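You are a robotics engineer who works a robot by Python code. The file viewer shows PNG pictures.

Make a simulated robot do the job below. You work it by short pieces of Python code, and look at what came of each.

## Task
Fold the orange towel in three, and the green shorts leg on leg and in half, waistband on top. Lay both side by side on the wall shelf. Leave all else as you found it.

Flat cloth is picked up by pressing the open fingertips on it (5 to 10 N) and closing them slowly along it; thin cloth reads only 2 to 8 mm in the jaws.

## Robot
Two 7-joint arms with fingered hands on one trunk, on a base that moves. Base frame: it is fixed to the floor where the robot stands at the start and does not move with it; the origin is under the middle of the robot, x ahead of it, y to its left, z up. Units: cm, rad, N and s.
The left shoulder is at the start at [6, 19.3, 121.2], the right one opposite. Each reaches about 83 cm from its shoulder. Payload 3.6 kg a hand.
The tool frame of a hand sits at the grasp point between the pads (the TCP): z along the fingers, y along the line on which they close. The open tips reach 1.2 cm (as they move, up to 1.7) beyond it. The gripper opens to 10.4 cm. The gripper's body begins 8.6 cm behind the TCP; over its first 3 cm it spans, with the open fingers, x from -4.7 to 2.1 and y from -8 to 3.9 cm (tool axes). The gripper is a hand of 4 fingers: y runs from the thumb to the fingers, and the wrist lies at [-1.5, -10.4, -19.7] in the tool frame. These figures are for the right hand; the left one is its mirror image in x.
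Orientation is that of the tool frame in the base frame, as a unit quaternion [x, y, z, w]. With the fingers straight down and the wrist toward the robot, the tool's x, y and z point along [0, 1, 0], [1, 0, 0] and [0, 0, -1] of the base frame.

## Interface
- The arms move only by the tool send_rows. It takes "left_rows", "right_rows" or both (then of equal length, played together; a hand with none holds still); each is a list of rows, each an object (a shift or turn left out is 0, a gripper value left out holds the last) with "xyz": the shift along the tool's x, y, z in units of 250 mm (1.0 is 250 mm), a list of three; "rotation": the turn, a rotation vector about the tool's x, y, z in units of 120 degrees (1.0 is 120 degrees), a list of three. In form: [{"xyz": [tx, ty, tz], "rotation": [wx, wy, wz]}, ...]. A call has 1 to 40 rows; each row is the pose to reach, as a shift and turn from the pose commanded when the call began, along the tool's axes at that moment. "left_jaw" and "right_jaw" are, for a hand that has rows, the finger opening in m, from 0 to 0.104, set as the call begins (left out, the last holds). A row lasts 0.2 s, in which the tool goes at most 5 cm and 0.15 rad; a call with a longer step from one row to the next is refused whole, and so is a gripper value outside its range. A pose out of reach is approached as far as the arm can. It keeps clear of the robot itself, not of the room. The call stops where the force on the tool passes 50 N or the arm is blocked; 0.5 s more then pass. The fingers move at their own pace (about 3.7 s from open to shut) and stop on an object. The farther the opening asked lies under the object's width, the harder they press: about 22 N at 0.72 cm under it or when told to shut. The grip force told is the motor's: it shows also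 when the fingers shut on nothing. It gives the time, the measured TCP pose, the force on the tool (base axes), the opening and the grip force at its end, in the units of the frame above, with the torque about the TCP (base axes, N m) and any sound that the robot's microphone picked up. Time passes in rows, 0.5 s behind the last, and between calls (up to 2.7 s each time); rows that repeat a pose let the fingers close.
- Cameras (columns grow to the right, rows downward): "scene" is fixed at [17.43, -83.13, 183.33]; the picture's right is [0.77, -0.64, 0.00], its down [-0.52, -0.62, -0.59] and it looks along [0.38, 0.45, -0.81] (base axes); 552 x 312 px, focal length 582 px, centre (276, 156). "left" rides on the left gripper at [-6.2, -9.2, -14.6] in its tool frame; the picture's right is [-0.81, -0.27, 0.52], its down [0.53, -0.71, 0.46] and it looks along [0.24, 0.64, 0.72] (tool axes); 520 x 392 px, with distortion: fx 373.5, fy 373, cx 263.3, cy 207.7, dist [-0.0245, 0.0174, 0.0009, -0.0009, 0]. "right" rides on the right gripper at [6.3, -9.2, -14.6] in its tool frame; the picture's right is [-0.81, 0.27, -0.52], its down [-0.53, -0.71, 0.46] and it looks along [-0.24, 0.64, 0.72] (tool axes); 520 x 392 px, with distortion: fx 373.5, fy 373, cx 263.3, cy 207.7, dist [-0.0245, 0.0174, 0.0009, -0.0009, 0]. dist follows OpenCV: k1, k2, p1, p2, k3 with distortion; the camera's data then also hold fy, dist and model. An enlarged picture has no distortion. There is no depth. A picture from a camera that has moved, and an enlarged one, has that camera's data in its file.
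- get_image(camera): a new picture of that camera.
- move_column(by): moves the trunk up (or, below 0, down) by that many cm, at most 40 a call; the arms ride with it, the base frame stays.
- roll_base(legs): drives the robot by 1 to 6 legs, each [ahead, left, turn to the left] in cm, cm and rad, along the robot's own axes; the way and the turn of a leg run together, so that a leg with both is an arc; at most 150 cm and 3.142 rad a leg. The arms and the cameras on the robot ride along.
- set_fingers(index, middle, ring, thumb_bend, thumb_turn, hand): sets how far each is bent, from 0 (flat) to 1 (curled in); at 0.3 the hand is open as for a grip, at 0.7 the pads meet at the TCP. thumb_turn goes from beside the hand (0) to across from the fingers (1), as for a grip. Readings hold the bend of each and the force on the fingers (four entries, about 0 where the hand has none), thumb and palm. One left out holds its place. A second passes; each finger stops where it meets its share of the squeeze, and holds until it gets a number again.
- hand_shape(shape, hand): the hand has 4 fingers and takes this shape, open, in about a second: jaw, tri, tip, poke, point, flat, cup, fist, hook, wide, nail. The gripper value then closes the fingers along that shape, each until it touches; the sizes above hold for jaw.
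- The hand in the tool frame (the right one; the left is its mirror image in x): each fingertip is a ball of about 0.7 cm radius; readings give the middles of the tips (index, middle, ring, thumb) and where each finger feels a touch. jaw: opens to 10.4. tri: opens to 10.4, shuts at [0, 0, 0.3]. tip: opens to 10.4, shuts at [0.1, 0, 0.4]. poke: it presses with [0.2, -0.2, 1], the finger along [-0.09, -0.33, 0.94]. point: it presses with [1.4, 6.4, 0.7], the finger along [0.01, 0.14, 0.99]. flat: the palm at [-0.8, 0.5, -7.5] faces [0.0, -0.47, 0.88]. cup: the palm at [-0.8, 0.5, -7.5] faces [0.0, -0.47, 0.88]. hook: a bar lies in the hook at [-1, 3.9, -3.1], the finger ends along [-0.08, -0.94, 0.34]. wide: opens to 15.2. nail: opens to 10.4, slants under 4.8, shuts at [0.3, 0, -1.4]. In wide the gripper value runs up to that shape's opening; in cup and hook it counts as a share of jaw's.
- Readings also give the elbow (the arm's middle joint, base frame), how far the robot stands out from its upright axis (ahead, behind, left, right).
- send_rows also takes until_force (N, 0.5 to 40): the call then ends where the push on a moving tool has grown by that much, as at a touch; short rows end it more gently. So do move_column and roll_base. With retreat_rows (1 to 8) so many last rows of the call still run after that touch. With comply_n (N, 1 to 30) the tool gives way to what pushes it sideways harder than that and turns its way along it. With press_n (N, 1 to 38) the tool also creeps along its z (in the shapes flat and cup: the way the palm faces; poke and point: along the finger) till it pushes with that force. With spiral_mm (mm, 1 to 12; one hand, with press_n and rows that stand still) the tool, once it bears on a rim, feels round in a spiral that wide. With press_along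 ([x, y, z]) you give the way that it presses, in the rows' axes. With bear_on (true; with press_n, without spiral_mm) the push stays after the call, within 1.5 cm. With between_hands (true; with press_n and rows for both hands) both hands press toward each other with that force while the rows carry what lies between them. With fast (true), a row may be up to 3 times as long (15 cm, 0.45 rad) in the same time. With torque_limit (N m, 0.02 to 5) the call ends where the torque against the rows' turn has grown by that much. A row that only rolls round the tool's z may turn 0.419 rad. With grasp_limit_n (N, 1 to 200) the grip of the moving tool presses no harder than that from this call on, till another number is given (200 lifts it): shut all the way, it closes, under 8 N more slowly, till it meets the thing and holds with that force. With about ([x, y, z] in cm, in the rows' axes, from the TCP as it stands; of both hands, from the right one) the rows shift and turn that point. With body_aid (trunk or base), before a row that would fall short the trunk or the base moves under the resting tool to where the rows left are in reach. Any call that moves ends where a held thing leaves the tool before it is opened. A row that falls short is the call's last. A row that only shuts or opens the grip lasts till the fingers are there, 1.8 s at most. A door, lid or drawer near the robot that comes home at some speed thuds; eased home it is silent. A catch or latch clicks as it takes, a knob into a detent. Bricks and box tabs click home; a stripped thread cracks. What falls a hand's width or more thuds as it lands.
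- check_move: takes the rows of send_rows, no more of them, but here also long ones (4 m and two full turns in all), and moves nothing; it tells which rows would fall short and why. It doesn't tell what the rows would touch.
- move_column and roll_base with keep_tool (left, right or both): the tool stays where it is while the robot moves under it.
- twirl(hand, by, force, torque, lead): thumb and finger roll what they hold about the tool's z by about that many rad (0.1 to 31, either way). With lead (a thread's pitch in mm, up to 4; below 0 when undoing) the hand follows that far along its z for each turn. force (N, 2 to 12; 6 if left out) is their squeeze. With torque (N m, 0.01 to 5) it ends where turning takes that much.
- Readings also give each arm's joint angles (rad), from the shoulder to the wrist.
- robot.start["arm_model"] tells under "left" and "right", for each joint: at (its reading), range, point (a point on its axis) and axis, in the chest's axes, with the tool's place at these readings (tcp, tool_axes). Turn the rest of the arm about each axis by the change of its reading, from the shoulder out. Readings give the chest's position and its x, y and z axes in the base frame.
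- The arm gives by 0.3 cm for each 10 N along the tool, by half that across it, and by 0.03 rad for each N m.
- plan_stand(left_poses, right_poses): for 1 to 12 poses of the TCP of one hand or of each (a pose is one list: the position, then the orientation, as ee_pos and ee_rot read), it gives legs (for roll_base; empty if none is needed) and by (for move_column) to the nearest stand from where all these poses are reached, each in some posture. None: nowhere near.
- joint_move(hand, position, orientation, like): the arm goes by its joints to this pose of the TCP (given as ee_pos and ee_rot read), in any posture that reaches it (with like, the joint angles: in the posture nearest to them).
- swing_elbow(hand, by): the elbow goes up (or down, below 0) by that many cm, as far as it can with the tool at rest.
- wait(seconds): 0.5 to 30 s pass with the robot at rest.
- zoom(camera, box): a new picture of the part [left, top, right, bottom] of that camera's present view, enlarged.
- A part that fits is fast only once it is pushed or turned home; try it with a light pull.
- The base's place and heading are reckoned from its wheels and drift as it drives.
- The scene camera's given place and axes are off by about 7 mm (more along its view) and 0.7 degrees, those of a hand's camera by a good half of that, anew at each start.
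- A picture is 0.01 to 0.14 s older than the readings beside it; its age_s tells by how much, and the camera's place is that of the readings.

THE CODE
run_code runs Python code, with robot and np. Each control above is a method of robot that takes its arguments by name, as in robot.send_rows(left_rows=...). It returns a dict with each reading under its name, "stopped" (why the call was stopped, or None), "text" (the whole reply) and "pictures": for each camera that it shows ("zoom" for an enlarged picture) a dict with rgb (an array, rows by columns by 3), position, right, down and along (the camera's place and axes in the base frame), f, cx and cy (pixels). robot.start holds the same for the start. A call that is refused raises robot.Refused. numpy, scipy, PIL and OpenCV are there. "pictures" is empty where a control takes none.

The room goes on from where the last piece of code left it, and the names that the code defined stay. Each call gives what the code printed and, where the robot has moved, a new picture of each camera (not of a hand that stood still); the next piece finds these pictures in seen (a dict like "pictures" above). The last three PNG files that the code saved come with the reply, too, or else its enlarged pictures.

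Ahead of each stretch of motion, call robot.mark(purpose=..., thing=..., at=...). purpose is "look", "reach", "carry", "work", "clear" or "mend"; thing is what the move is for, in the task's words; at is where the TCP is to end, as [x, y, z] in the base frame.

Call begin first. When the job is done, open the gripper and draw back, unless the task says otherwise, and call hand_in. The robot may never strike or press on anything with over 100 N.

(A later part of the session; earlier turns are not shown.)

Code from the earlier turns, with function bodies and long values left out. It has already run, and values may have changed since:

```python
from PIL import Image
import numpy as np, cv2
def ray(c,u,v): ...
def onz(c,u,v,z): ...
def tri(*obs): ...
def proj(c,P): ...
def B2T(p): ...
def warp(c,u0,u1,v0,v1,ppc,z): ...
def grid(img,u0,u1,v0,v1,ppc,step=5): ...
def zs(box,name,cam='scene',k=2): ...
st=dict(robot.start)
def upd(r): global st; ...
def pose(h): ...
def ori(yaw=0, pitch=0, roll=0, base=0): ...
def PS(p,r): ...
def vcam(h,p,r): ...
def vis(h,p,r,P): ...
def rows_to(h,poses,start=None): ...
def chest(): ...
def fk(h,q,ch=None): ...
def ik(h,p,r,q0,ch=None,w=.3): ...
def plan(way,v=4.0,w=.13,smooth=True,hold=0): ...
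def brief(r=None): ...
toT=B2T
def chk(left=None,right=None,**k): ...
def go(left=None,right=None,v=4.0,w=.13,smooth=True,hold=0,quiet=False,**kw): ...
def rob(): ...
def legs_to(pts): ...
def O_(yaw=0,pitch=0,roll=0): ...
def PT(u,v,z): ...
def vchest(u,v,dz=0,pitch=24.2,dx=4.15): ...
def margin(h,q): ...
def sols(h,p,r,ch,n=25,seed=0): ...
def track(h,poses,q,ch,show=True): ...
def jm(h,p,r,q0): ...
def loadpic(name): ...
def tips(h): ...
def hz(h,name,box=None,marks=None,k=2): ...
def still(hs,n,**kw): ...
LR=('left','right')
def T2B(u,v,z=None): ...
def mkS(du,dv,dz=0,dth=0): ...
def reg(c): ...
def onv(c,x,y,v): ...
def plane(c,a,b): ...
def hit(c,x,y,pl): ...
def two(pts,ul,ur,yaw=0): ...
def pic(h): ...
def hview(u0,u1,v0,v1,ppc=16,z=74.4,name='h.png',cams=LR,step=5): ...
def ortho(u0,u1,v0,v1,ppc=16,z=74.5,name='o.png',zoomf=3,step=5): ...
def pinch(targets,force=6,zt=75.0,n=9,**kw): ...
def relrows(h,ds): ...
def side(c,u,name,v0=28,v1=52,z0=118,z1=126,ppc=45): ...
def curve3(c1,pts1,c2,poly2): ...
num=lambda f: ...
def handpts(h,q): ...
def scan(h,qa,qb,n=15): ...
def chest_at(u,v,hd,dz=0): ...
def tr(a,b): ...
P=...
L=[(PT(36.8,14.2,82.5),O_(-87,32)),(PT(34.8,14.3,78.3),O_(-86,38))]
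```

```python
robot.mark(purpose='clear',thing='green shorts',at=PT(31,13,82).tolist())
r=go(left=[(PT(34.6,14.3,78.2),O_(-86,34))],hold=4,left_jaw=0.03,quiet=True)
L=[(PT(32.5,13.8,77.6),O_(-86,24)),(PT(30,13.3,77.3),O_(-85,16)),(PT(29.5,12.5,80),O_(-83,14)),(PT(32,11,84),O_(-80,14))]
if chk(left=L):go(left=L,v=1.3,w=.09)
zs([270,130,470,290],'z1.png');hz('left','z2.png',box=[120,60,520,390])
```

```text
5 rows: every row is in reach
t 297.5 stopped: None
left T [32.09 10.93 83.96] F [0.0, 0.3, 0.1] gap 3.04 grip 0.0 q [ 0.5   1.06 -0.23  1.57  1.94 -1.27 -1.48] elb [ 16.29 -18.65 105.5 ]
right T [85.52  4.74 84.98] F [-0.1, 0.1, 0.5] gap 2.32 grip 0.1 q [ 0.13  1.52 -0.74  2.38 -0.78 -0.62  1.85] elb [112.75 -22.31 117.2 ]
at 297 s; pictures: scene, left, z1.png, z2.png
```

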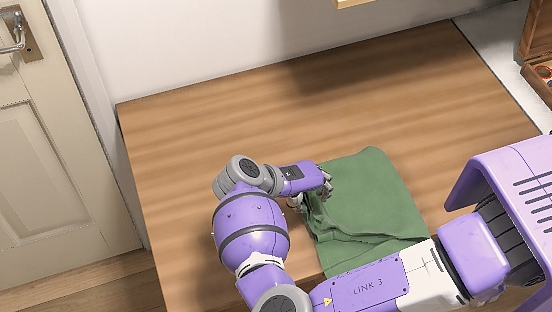

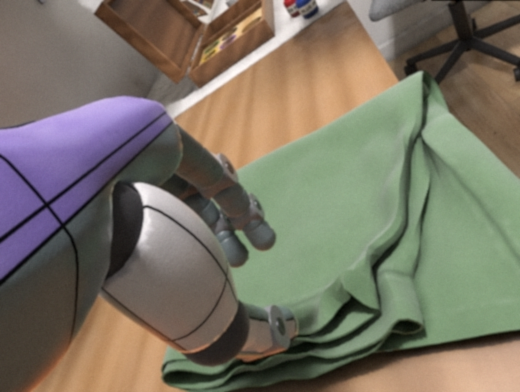

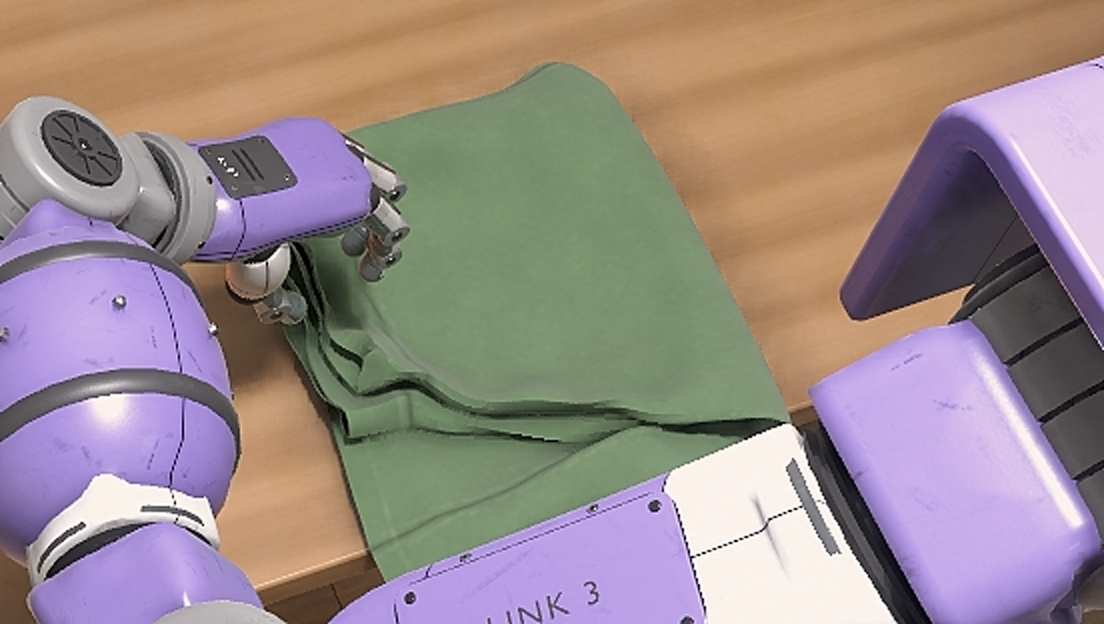

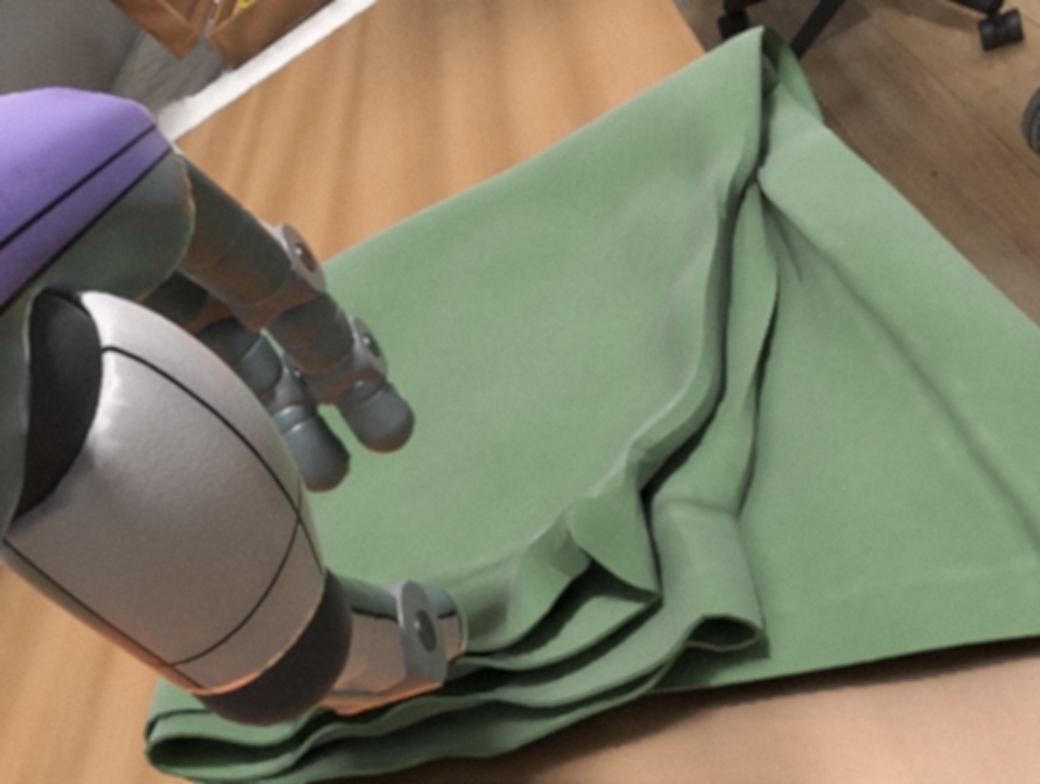

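```python
ql=np.array(st['left_joint angles']);qr=np.array(st['right_joint angles'])
qL0=np.array([0.88,0.32,-0.29,1.76,0.3,-1.3,0.1]);qR0=np.array([0.84,0.93,-0.98,1.94,0.31,-0.83,0.85])
for stand in[(80,-29,128),(86,-29,138),(88,-29,148),(84,-29,145)]:
    print(stand);ch=chest_at(*stand)
    track('left',[(PT(54,2.7,82),O_(80,12)),(PT(53.5,2.7,75.8),O_(80,12))],qL0,ch)
    track('right',[(PT(54,20.5,82),O_(98,12)),(PT(53.5,20.5,75.8),O_(98,12))],qR0,ch)
for h in LR:
    Image.fromarray(cv2.resize(pic(h)['rgb'],None,fx=2,fy=2,interpolation=cv2.INTER_CUBIC)).save(h+'.png')
zs([420,200,552,312],'z1.png')
```

```text
(80, -29, 128)
   [54.   2.7 82. ] e0.0 [ 0.52 -0.11 -0.84  1.81 -0.9  -1.83  1.27] m0.18 elb [ 63. -29.  91.]
   [53.5  2.7 75.8] e0.0 [ 0.49 -0.09 -0.83  1.64 -0.87 -1.68  1.43] m0.32 elb [ 63. -30.  91.]
   [54.  20.5 82. ] e0.0 [ 1.04  0.61 -0.77  1.46  1.34 -0.87 -0.71] m1.01 elb [ 94.  11. 101.]
   [53.5 20.5 75.8] e0.0 [ 1.    0.52 -0.77  1.26  1.39 -0.79 -0.91] m0.92 elb [92. 10. 99.]
(86, -29, 138)
   [54.   2.7 82. ] e0.0 [ 0.61 -0.14 -0.82  1.71 -0.81 -1.69  1.19] m0.26 elb [ 68. -29.  92.]
   [53.5  2.7 75.8] e0.0 [ 0.58 -0.12 -0.82  1.53 -0.8  -1.54  1.33] m0.28 elb [ 68. -30.  91.]
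   [54.  20.5 82. ] e0.0 [ 1.03  0.7  -0.75  1.45  1.33 -0.79 -0.6 ] m1.07 elb [ 95.  14. 102.]
   [53.5 20.5 75.8] e0.0 [ 0.99  0.59 -0.76  1.24  1.39 -0.71 -0.81] m0.99 elb [ 93.  12. 100.]
(88, -29, 148)
   [54.   2.7 82. ] e0.0 [ 0.67 -0.22 -0.9   1.57 -0.76 -1.6   1.16] m0.18 elb [ 70. -29.  93.]
   [53.5  2.7 75.8] e0.0 [ 0.65 -0.2  -0.9   1.39 -0.77 -1.45  1.31] m0.20 elb [ 70. -30.  92.]
   [54.  20.5 82. ] e0.0 [ 0.91  0.9  -0.7   1.53  1.37 -0.67 -0.51] m0.98 elb [ 96.  17. 104.]
   [53.5 20.5 75.8] e0.0 [ 0.88  0.78 -0.71  1.34  1.44 -0.6  -0.73] m1.18 elb [ 94.  15. 101.]
(84, -29, 145)
   [54.   2.7 82. ] e0.0 [ 0.62 -0.22 -0.95  1.62 -0.81 -1.68  1.21] m0.18 elb [ 67. -29.  92.]
   [53.5  2.7 75.8] e0.0 [ 0.6  -0.2  -0.95  1.44 -0.81 -1.53  1.36] m0.20 elb [ 67. -30.  92.]
   [54.  20.5 82. ] e0.0 [ 0.86  0.93 -0.68  1.6   1.4  -0.67 -0.55] m0.91 elb [ 95.  16. 104.]
   [53.5 20.5 75.8] e0.0 [ 0.83  0.81 -0.7   1.41  1.46 -0.61 -0.75] m1.10 elb [ 93.  14. 101.]
at 297 s; pictures: left.png, right.png, z1.png
```

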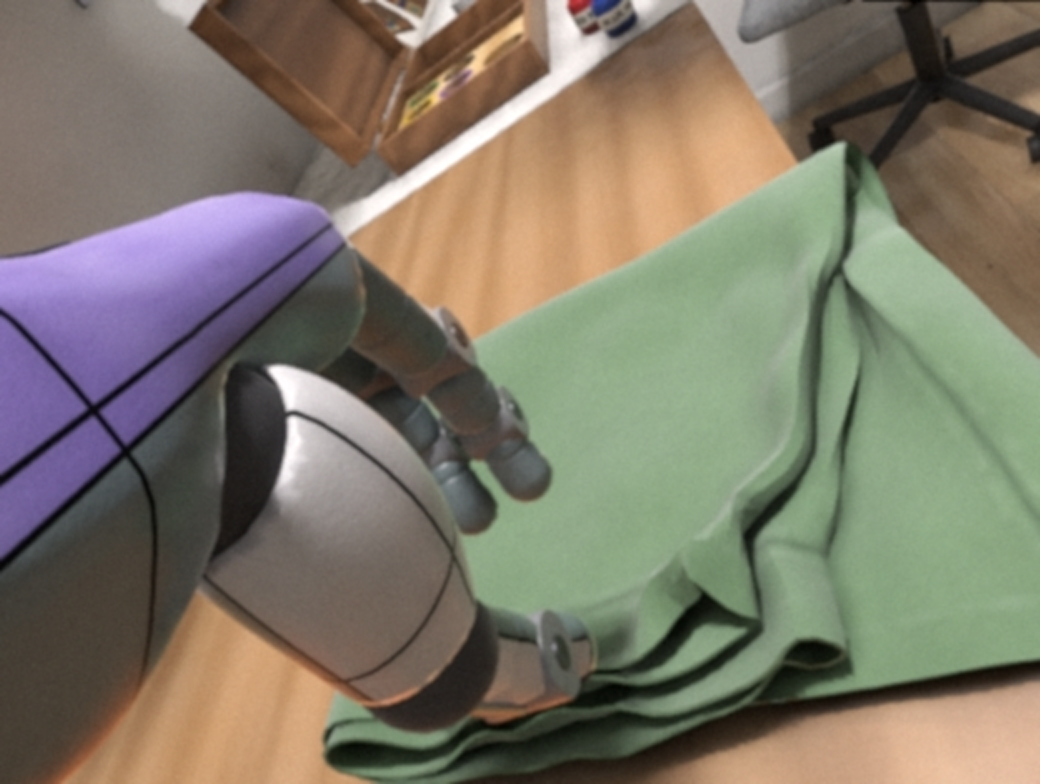

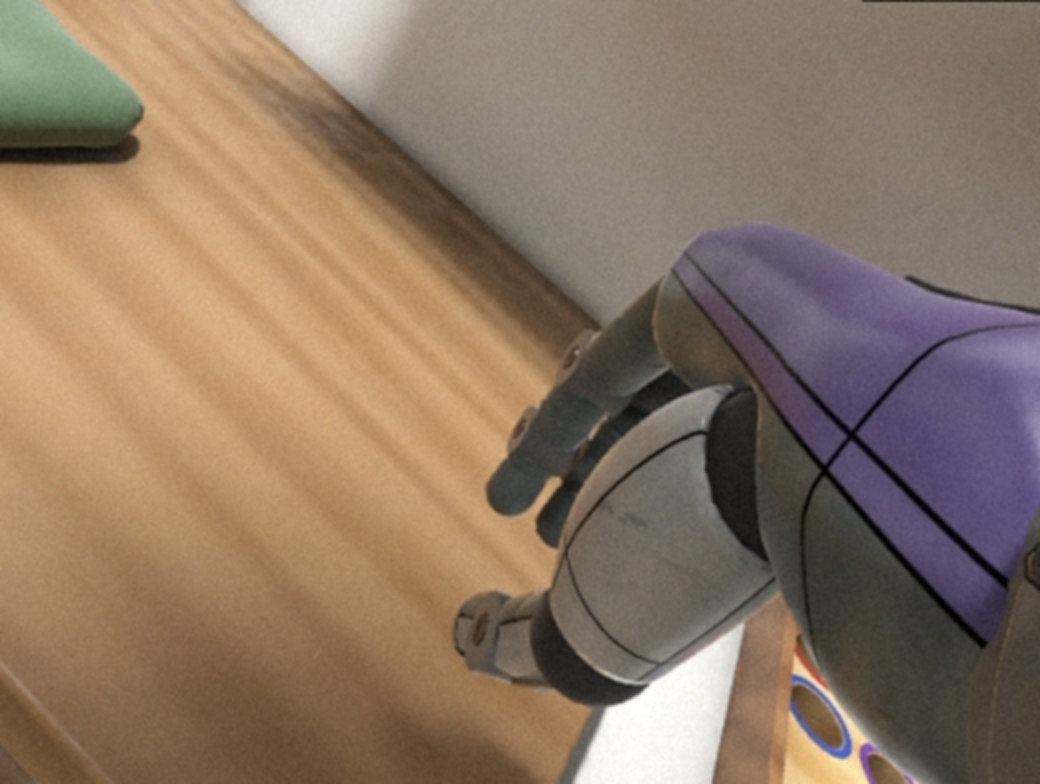

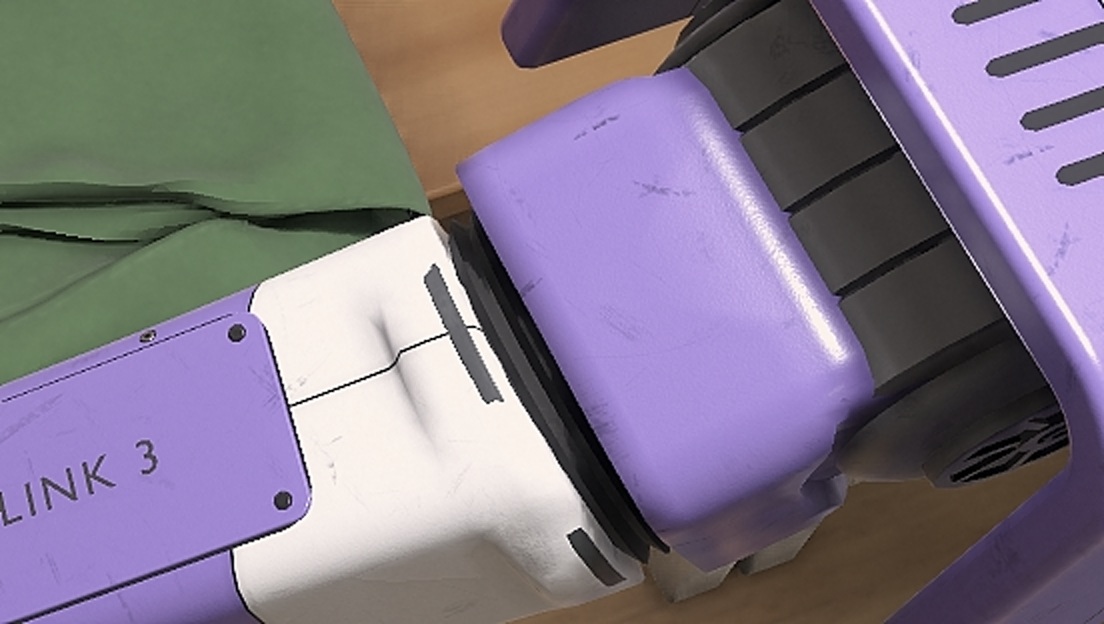

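```python
print(robot.start['text'][:2500])
print([k for k in robot.start])
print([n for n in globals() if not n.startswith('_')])
import glob,os;print(sorted(glob.glob('*.png')))
```

```text
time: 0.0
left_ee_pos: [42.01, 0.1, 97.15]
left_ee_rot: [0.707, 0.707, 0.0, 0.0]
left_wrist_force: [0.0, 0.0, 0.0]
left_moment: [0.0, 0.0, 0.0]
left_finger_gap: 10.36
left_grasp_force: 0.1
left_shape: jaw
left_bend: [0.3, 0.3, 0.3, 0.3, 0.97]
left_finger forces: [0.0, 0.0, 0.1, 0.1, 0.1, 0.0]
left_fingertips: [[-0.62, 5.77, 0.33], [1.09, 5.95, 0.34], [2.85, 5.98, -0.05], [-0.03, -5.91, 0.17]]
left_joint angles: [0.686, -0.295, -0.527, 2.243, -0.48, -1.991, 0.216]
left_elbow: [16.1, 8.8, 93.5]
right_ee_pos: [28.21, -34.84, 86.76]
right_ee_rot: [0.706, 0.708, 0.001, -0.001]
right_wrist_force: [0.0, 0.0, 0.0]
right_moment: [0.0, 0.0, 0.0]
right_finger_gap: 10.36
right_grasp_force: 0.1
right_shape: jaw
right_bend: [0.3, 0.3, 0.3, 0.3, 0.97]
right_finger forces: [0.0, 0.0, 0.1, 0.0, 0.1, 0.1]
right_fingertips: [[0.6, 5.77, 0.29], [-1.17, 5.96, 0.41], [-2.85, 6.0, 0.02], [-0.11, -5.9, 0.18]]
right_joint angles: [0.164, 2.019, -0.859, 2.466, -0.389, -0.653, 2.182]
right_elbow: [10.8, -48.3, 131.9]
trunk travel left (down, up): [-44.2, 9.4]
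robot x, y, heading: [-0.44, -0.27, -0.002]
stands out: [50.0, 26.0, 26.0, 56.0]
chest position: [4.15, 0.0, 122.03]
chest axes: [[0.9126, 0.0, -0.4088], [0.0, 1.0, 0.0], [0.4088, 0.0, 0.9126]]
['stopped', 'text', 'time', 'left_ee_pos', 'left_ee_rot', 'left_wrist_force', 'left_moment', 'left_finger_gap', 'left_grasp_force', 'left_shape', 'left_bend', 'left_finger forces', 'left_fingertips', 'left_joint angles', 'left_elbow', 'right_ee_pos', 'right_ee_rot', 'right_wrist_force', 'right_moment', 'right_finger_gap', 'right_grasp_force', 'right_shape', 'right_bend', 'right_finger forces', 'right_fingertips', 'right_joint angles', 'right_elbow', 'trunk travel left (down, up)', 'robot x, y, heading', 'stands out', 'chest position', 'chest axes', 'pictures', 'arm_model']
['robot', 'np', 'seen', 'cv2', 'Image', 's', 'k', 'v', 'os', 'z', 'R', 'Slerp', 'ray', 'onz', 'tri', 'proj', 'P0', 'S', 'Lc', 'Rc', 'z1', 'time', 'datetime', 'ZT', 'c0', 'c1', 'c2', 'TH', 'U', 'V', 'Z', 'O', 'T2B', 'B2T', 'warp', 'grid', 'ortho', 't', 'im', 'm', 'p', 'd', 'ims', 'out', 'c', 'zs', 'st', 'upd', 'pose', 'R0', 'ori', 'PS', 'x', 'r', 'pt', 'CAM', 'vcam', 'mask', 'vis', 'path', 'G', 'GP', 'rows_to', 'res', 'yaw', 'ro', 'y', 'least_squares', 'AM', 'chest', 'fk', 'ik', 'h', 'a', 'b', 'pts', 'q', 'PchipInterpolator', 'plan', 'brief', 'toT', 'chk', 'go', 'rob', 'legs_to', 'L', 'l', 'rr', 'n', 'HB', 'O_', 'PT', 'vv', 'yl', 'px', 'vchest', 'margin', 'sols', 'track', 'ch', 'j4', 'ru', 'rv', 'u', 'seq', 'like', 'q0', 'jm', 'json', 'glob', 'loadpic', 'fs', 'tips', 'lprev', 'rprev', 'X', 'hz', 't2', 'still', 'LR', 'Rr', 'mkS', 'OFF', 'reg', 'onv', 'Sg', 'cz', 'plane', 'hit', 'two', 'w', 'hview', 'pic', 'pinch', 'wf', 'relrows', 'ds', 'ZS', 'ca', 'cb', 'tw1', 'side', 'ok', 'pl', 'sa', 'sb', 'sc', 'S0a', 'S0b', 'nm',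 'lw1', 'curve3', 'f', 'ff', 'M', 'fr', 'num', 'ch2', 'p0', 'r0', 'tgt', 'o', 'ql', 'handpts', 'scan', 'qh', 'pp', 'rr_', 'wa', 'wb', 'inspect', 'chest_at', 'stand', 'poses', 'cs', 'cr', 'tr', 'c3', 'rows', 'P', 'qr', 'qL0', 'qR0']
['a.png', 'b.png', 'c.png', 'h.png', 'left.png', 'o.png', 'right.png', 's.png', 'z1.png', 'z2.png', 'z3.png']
at 297 s; pictures: none, as the robot has not moved
```

```python
c=pic('left');p,r=pose('left');p2,r2=PT(34.88,14.28,78.26),O_(-86,38)
D=r2*r.inv();cv=dict(c,position=p2+D.apply(c['position']-p),right=D.apply(c['right']),down=D.apply(c['down']),along=D.apply(c['along']))
for px in[(190,8),(105,92),(0,95)]:print(px,toT(onz(cv,*px,117.7)))
```

```text
(190, 8) [116.18  24.21 117.7 ]
(105, 92) [120.06  58.2  117.7 ]
(0, 95) [ 83.46  57.47 117.7 ]
at 297 s; pictures: none, as the robot has not moved
```

```python
cv=vcam('left',PT(40.02,14.12,86.7),O_(-88,23))
b=toT(onz(cv,275,66,74));print('checked thing base',b,toT(onz(cv,255,78,74)))
p,d=ray(cv,222,5);pT=toT(p);dT=toT(p+100*d)-pT;s=(b[0]-pT[0])/dT[0];print('top',pT+s*dT)
print('bottle',toT(onz(cv,322,99,74)),toT(onz(cv,312,68,74)),'desk corner',toT(onz(cv,358,84,74)))
p,d=ray(cv,156,63);pT=toT(p);dT=toT(p+100*d)-pT
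for u in(110,120,130):print('lid',pT+(u-pT[0])/dT[0]*dT)
```

```text
checked thing base [169.13  14.28  74.  ] [175.   23.3  74. ]
top [169.13        17.73261585 100.62947844]
bottle [101.24   6.94  74.  ] [129.82   4.7   74.  ] desk corner [96.04  0.2  74.  ]
lid [110.          31.60344749  98.66293016]
lid [120.          34.48363901  98.91587072]
lid [130.          37.36383054  99.16881128]
at 297 s; pictures: none, as the robot has not moved
```

```python
robot.mark(purpose='reach',thing='green shorts',at=PT(53.5,11.5,76).tolist())
r=upd(robot.roll_base(legs=legs_to([(83,-31,134)])));print(r['stopped'],rob(),r['text'][:200]);brief()
ortho(25,70,-10,32,16,z=76,name='o.png',zoomf=4)
```

```text
None (np.float64(82.48), np.float64(-31.4), np.float64(2.334301838154849)) time: 300.0
left_ee_pos: [49.87, -71.48, 83.97]
left_ee_rot: [0.467, 0.876, 0.106, 0.058]
left_wrist_force: [0.1, 0.5, 0.0]
left_moment: [-0.05, 0.05, -0.02]
left_finger_gap: 3.04
left_grasp_force: 0.
t 300.0 stopped: None
left T [ 33.09 -23.82  83.97] F [0.1, 0.5, 0.0] gap 3.04 grip 0.1 q [ 0.5   1.05 -0.23  1.57  1.95 -1.27 -1.48] elb [ 42.47 -55.99 105.5 ]
right T [75.75  8.97 84.99] F [0.0, 0.0, 0.7] gap 2.32 grip 0.1 q [ 0.13  1.52 -0.74  2.38 -0.78 -0.62  1.85] elb [114.12   8.58 117.2 ]
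at 300 s; pictures: scene, right, left, o.png
```

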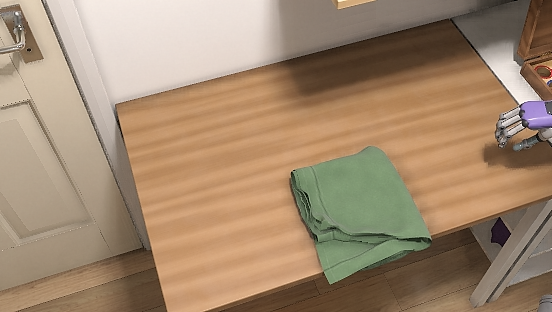

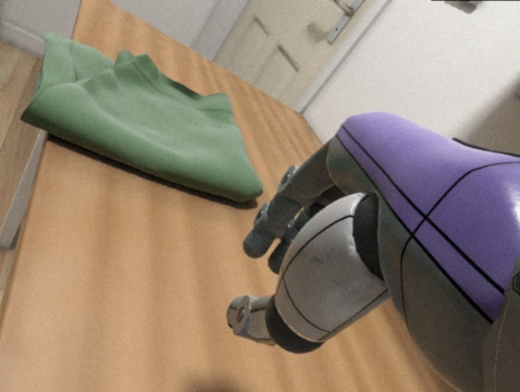

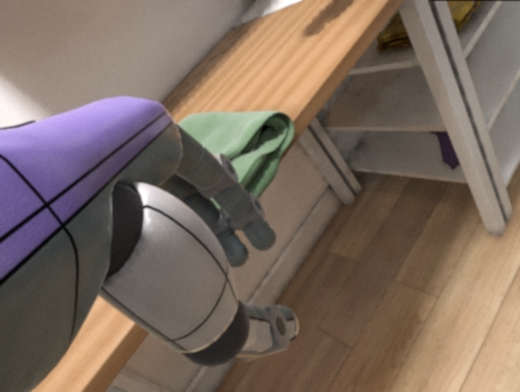

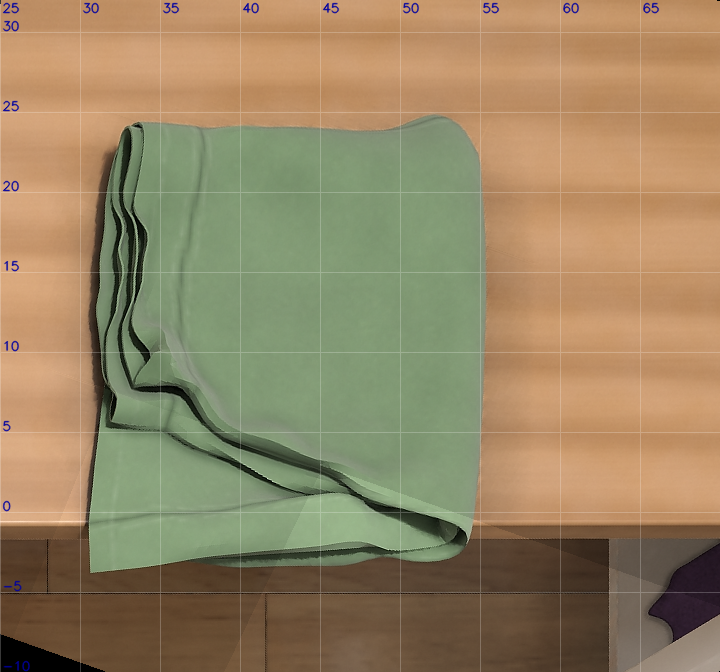

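```python
cl=hz('left','z1.png',box=[170,90,320,210]);cr=hz('right','z2.png',box=[0,10,290,230])
hview(25,70,-10,32,14,z=74.15,name='h.png')
```

```text
at 300 s; pictures: z1.png, z2.png, h.png
```

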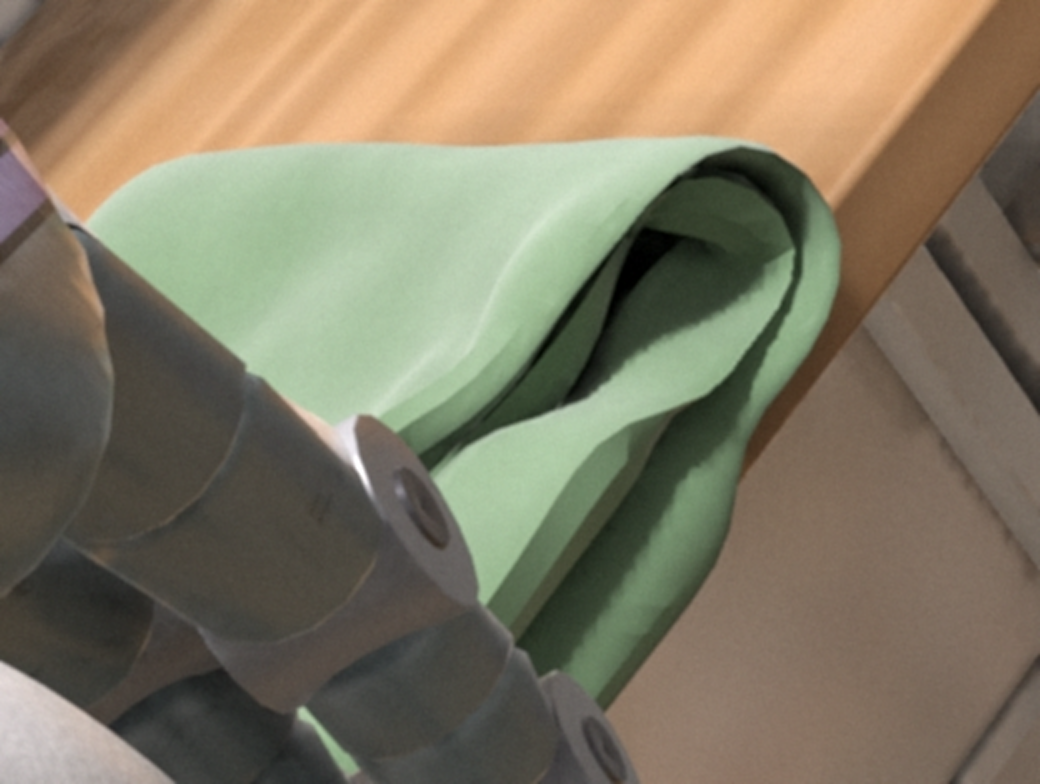

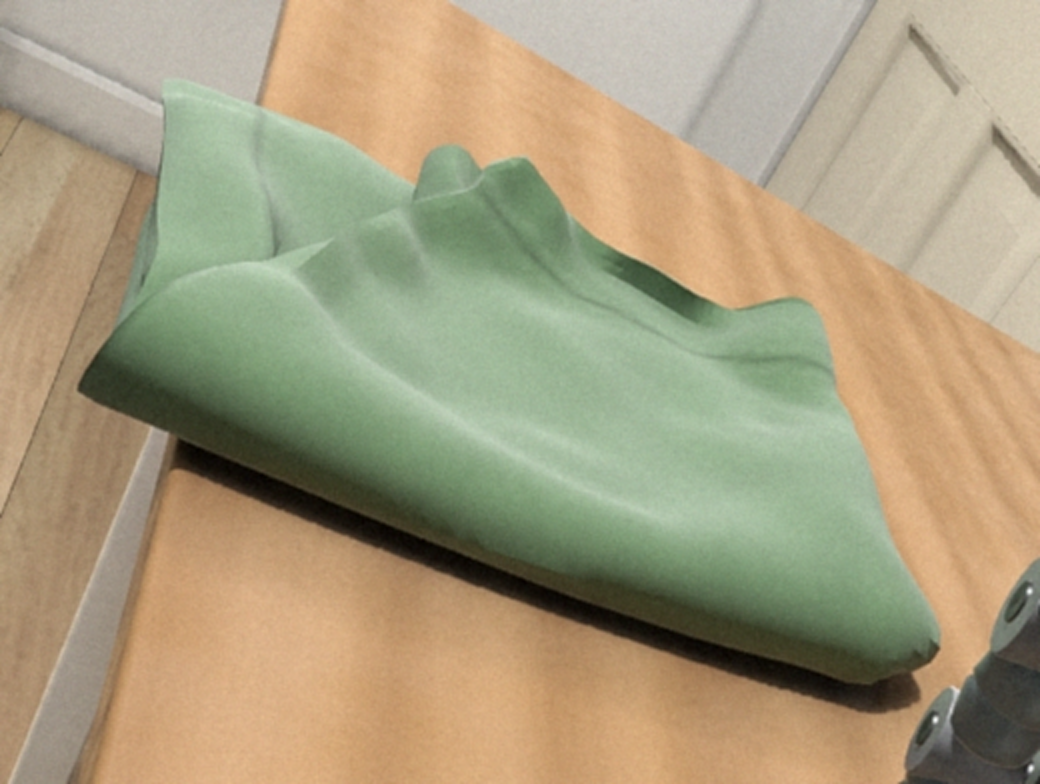

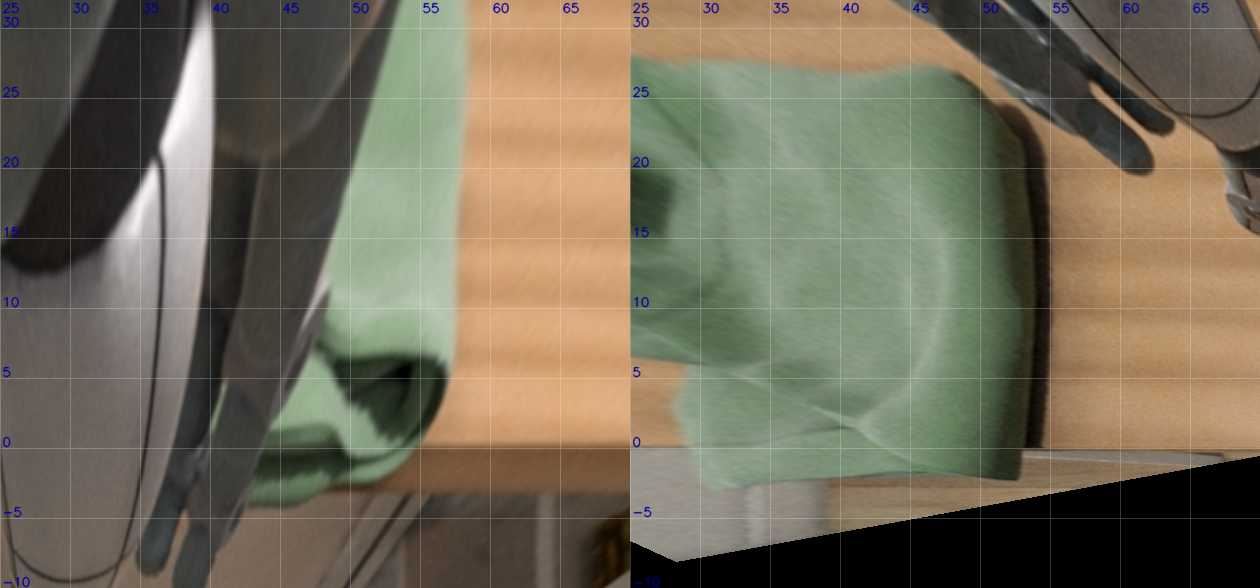

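```python
oL,oR=O_(82,11),O_(96,11)
L=[(PT(44,-8,86),O_(35,12)),(PT(53.2,3.2,82),oL)];Rr=[(PT(62,17,85),O_(84,15)),(PT(53.0,20.9,82),oR)]
ok=chk(left=L,right=Rr,w=.14)
pl=plan(dict(left=L,right=Rr),w=.14)
track('left',pl['left'][::2],np.array(st['left_joint angles']),chest());track('right',pl['right'][::2],np.array(st['right_joint angles']),chest())
```

```text
15 rows: every row is in reach
   [ 34.13 -22.13  84.57] e0.0 [ 0.41  1.08 -0.19  1.7   1.9  -1.1  -1.31] m0.81 elb [ 43. -57. 106.]
   [ 36.35 -18.69  85.4 ] e0.0 [ 0.3   1.08 -0.16  1.94  1.63 -0.82 -0.85] m0.57 elb [ 44. -59. 106.]
   [ 38.75 -15.19  85.82] e0.0 [ 0.26  0.85 -0.09  2.14  1.05 -0.88 -0.29] m0.38 elb [ 48. -57. 100.]
   [ 41.3  -11.63  85.98] e0.0 [ 0.29  0.54 -0.15  2.27  0.52 -1.11  0.05] m0.25 elb [ 54. -52.  94.]
   [43.98 -8.03 86.  ] e0.0 [ 0.32  0.25 -0.29  2.29  0.02 -1.29  0.26] m0.22 elb [ 60. -45.  91.]
   [46.84 -4.36 85.42] e0.0 [ 0.35 -0.   -0.45  2.19 -0.45 -1.37  0.47] m0.32 elb [ 65. -39.  90.]
   [49.93 -0.61 83.95] e0.0 [ 0.39 -0.2  -0.57  1.96 -0.83 -1.44  0.77] m0.20 elb [ 69. -34.  91.]
   [53.2  3.2 82. ] e0.0 [ 0.49 -0.38 -0.62  1.61 -1.06 -1.55  1.13] m0.02 elb [ 71. -28.  93.]
   [74.21  9.99 84.99] e0.0 [ 0.21  1.48 -0.73  2.35 -0.62 -0.53  1.7 ] m0.17 elb [114.   8. 116.]
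   [71.15 11.93 85.  ] e0.0 [ 0.49  1.4  -0.85  2.26 -0.23 -0.41  1.33] m0.25 elb [113.   9. 114.]
   [68.09 13.74 85.  ] e0.0 [ 0.81  1.33 -1.06  2.16  0.17 -0.36  0.96] m0.35 elb [110.  11. 113.]
   [65.05 15.42 85.  ] e0.0 [ 1.11  1.25 -1.27  2.04  0.54 -0.33  0.63] m0.47 elb [107.  12. 112.]
   [62.03 16.99 85.  ] e0.0 [ 1.35  1.17 -1.45  1.91  0.9  -0.32  0.31] m0.60 elb [104.  14. 113.]
   [59.01 18.42 84.54] e0.0 [ 1.46  1.06 -1.53  1.76  1.26 -0.33 -0.04] m0.76 elb [100.  15. 112.]
   [56.   19.73 83.4 ] e0.0 [ 1.45  0.93 -1.46  1.57  1.56 -0.41 -0.4 ] m0.94 elb [ 97.  15. 111.]
   [53.  20.9 82. ] e0.0 [ 1.42  0.79 -1.38  1.35  1.74 -0.52 -0.68] m1.13 elb [ 93.  15. 109.]
at 300 s; pictures: scene
```

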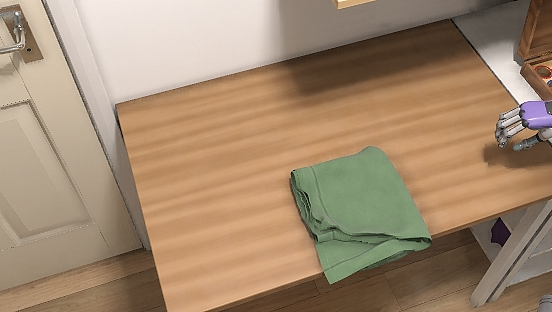

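```python
L2=L+[(PT(52.9,3.3,75.8),oL)];R2=Rr+[(PT(52.7,20.9,75.8),oR)]
if chk(left=L2,right=R2,w=.14):
    go(left=L,right=Rr,w=.14,left_jaw=0.057,right_jaw=0.057)
    print(tips('left'),tips('right'))
    hview(35,70,-10,32,16,z=75.8,name='h.png')
```

```text
17 rows: every row is in reach
t 303.4 stopped: None
left T [53.28  3.22 82.03] F [0.2, -0.1, -0.4] gap 5.48 grip 0.0 q [ 0.72 -0.14 -0.9   1.61 -0.72 -1.83  1.35] elb [ 62.15 -27.91  92.7 ]
right T [53.04 20.9  82.1 ] F [0.0, -0.4, 0.7] gap 5.48 grip 0.1 q [ 1.48  0.79 -1.48  1.35  1.81 -0.48 -0.7 ] elb [ 92.47  15.5  109.9 ]
[[49.87  4.27 82.38]
 [49.52  2.65 82.36]
 [49.45  1.05 82.72]
 [56.67  2.71 81.09]] [[49.66 19.98 82.41]
 [49.36 21.56 82.42]
 [49.2  23.33 82.71]
 [56.52 21.23 81.16]]
at 303 s; pictures: scene, right, left, h.png
```

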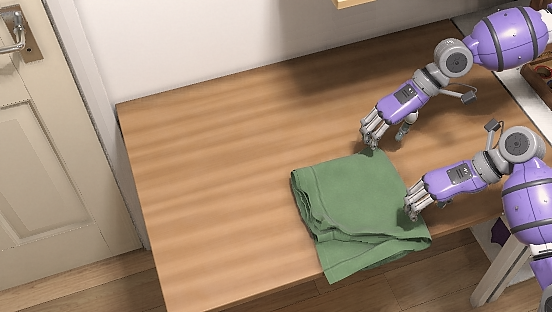

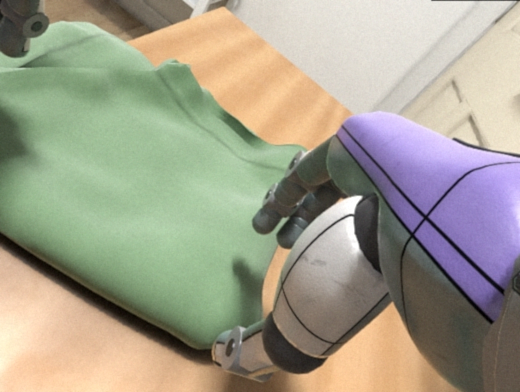

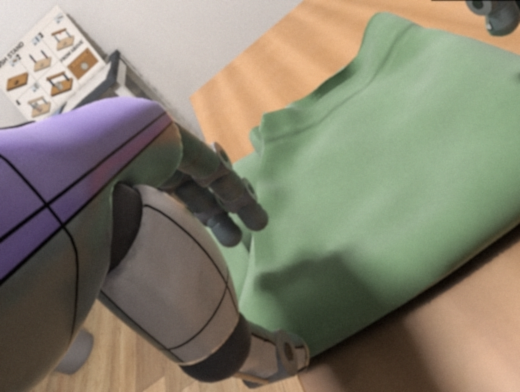

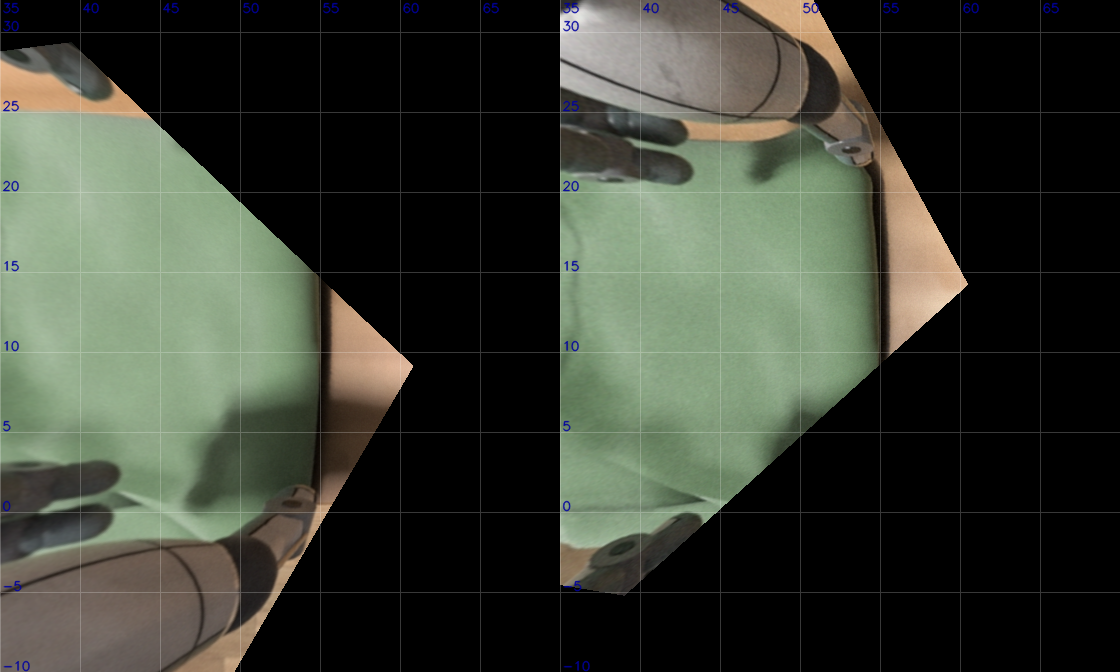

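```python
r=go(left=[(PT(52.9,3.5,78),oL)],right=[(PT(52.4,20.4,78),oR)],v=2,quiet=True)
r=go(left=[(PT(52.8,3.5,75.2),oL)],right=[(PT(52.3,20.4,75.2),oR)],v=1.0,until_force=4,quiet=True)
r=still(LR,5,press_n=6);brief(r)
for h in LR:print(tips(h),st[h+'_finger forces'])
hz('left','z1.png',box=[170,150,420,390]);hz('right','z2.png',box=[110,150,360,390]);zs([330,100,480,270],'z3.png')
```

```text
t 307.7 stopped: None
left T [52.83  3.47 75.85] F [1.1, -1.1, 5.6] gap 5.64 grip 0.1 q [ 0.85 -0.04 -1.1   1.43 -0.47 -1.77  1.64] elb [ 57.77 -27.61  93.4 ]
right T [52.26 20.34 75.94] F [0.4, 0.1, 6.5] gap 5.68 grip 0.1 q [ 1.34  0.67 -1.4   1.16  1.9  -0.46 -0.93] elb [ 90.23  13.5  105.8 ]
[[49.42  4.54 76.15]
 [49.07  2.92 76.12]
 [48.98  1.31 76.48]
 [56.34  2.98 74.91]] [0.0, 0.0, 0.1, 0.0, 5.7, 0.0]
[[48.78 19.38 76.21]
 [48.58 20.99 76.29]
 [48.42 22.75 76.58]
 [55.73 20.8  74.9 ]] [0.1, 0.0, 0.1, 0.0, 4.1, 0.1]
at 308 s; pictures: scene, right, left, z1.png, z2.png, z3.png
```

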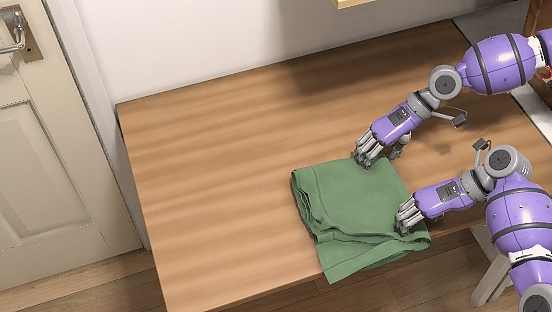

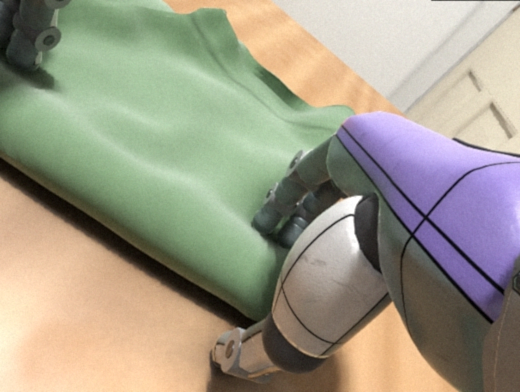

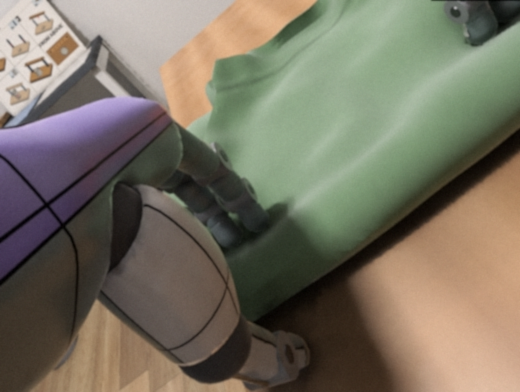

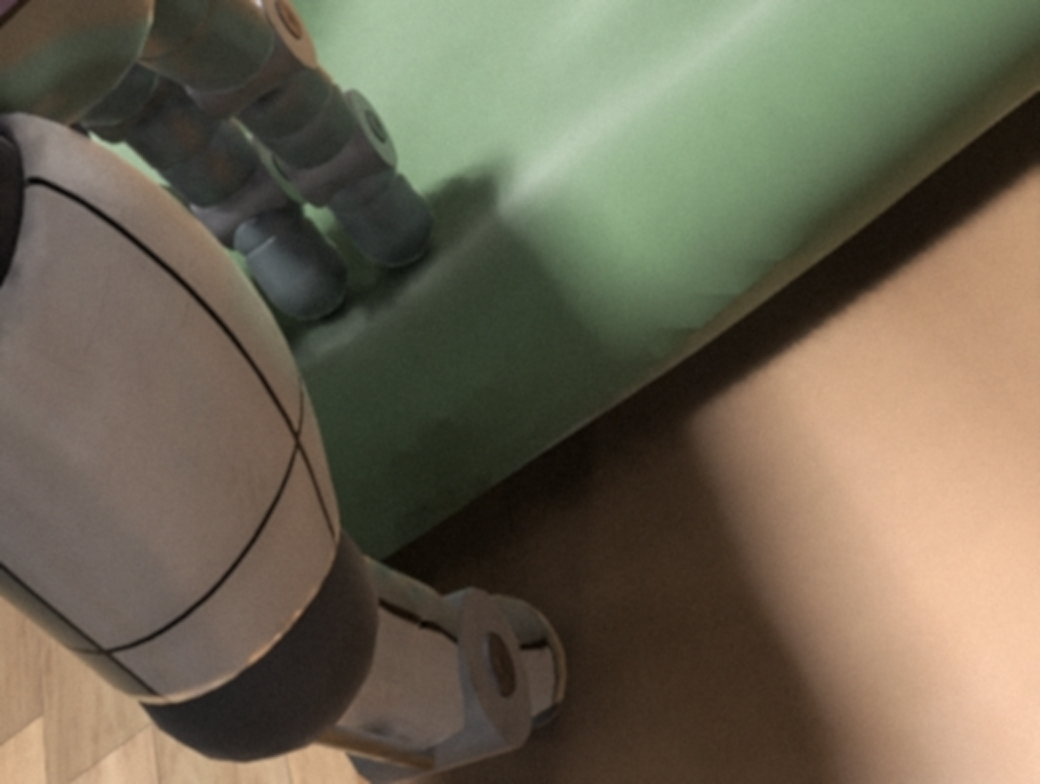

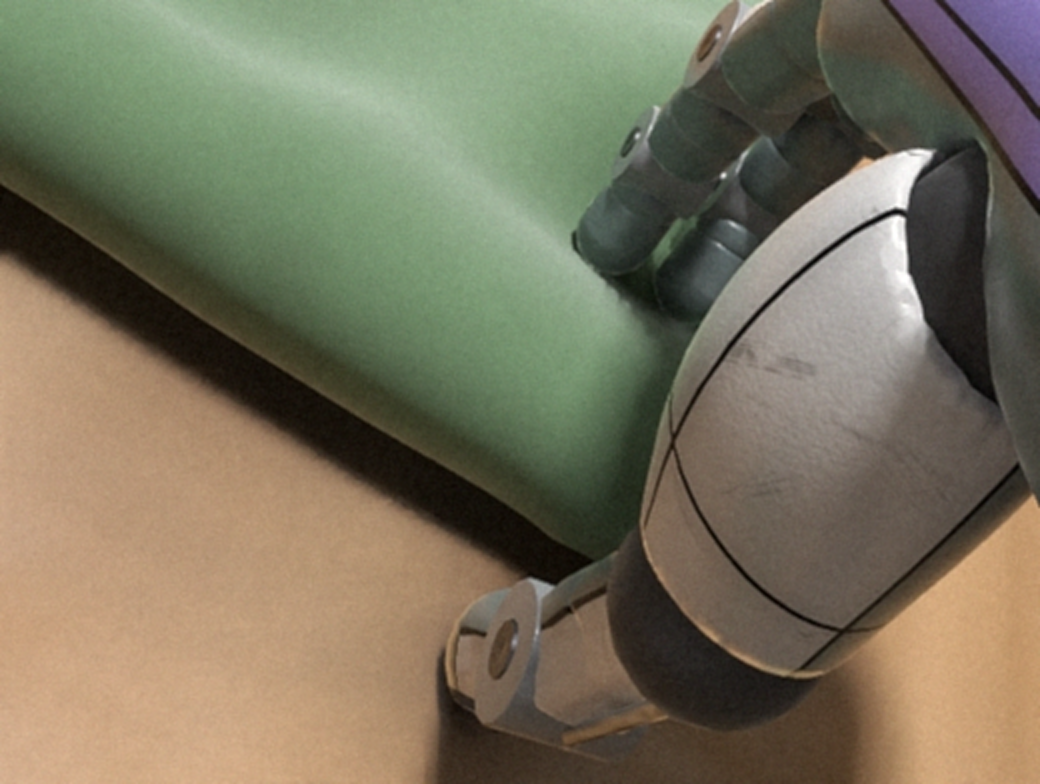

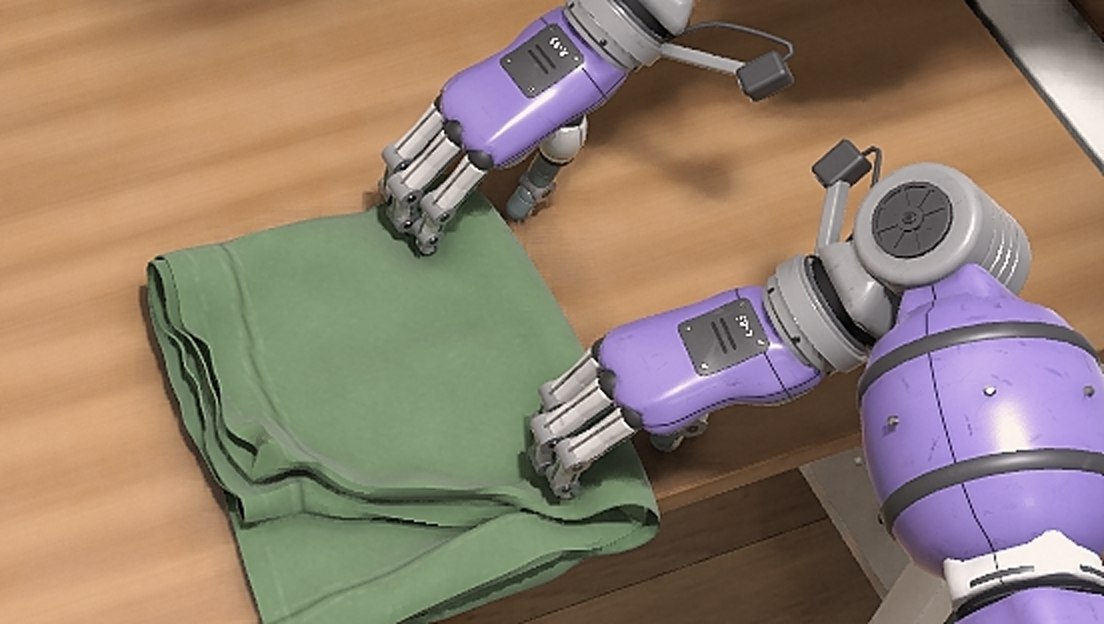

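```python
ds=[(-1.8*min(i/10,1),0,-0.4*min(i/10,1)) for i in range(1,15)]
r=upd(robot.send_rows(left_rows=relrows('left',ds),right_rows=relrows('right',ds),left_jaw=0,right_jaw=0,press_n=6));brief(r)
for h in LR:print(tips(h),st[h+'_finger forces'])
hz('left','z1.png',box=[170,150,420,390]);hz('right','z2.png',box=[110,150,360,390]);zs([330,130,460,270],'z3.png')
```

```text
t 311.1 stopped: None
left T [51.09  3.62 75.87] F [1.4, 1.0, 6.7] gap 0.04 grip 21.7 q [ 0.86 -0.02 -1.08  1.43 -0.46 -1.74  1.62] elb [ 56.99 -27.8   93.6 ]
right T [50.38 20.3  76.1 ] F [-1.3, -1.6, 7.2] gap 1.44 grip 22.2 q [ 1.35  0.61 -1.38  1.09  1.91 -0.47 -0.94] elb [ 88.47  13.06 105.4 ]
[[50.63  4.13 75.57]
 [50.59  2.57 75.71]
 [50.49  0.92 75.83]
 [52.52  3.52 75.27]] [0.0, 0.0, 0.0, 0.0, 0.1, 0.0]
[[49.02 19.68 75.95]
 [48.89 21.26 76.1 ]
 [48.95 22.97 76.26]
 [51.44 20.2  75.62]] [0.0, 0.0, 0.0, 0.1, 0.0, 0.0]
at 311 s; pictures: scene, right, left, z1.png, z2.png, z3.png
```

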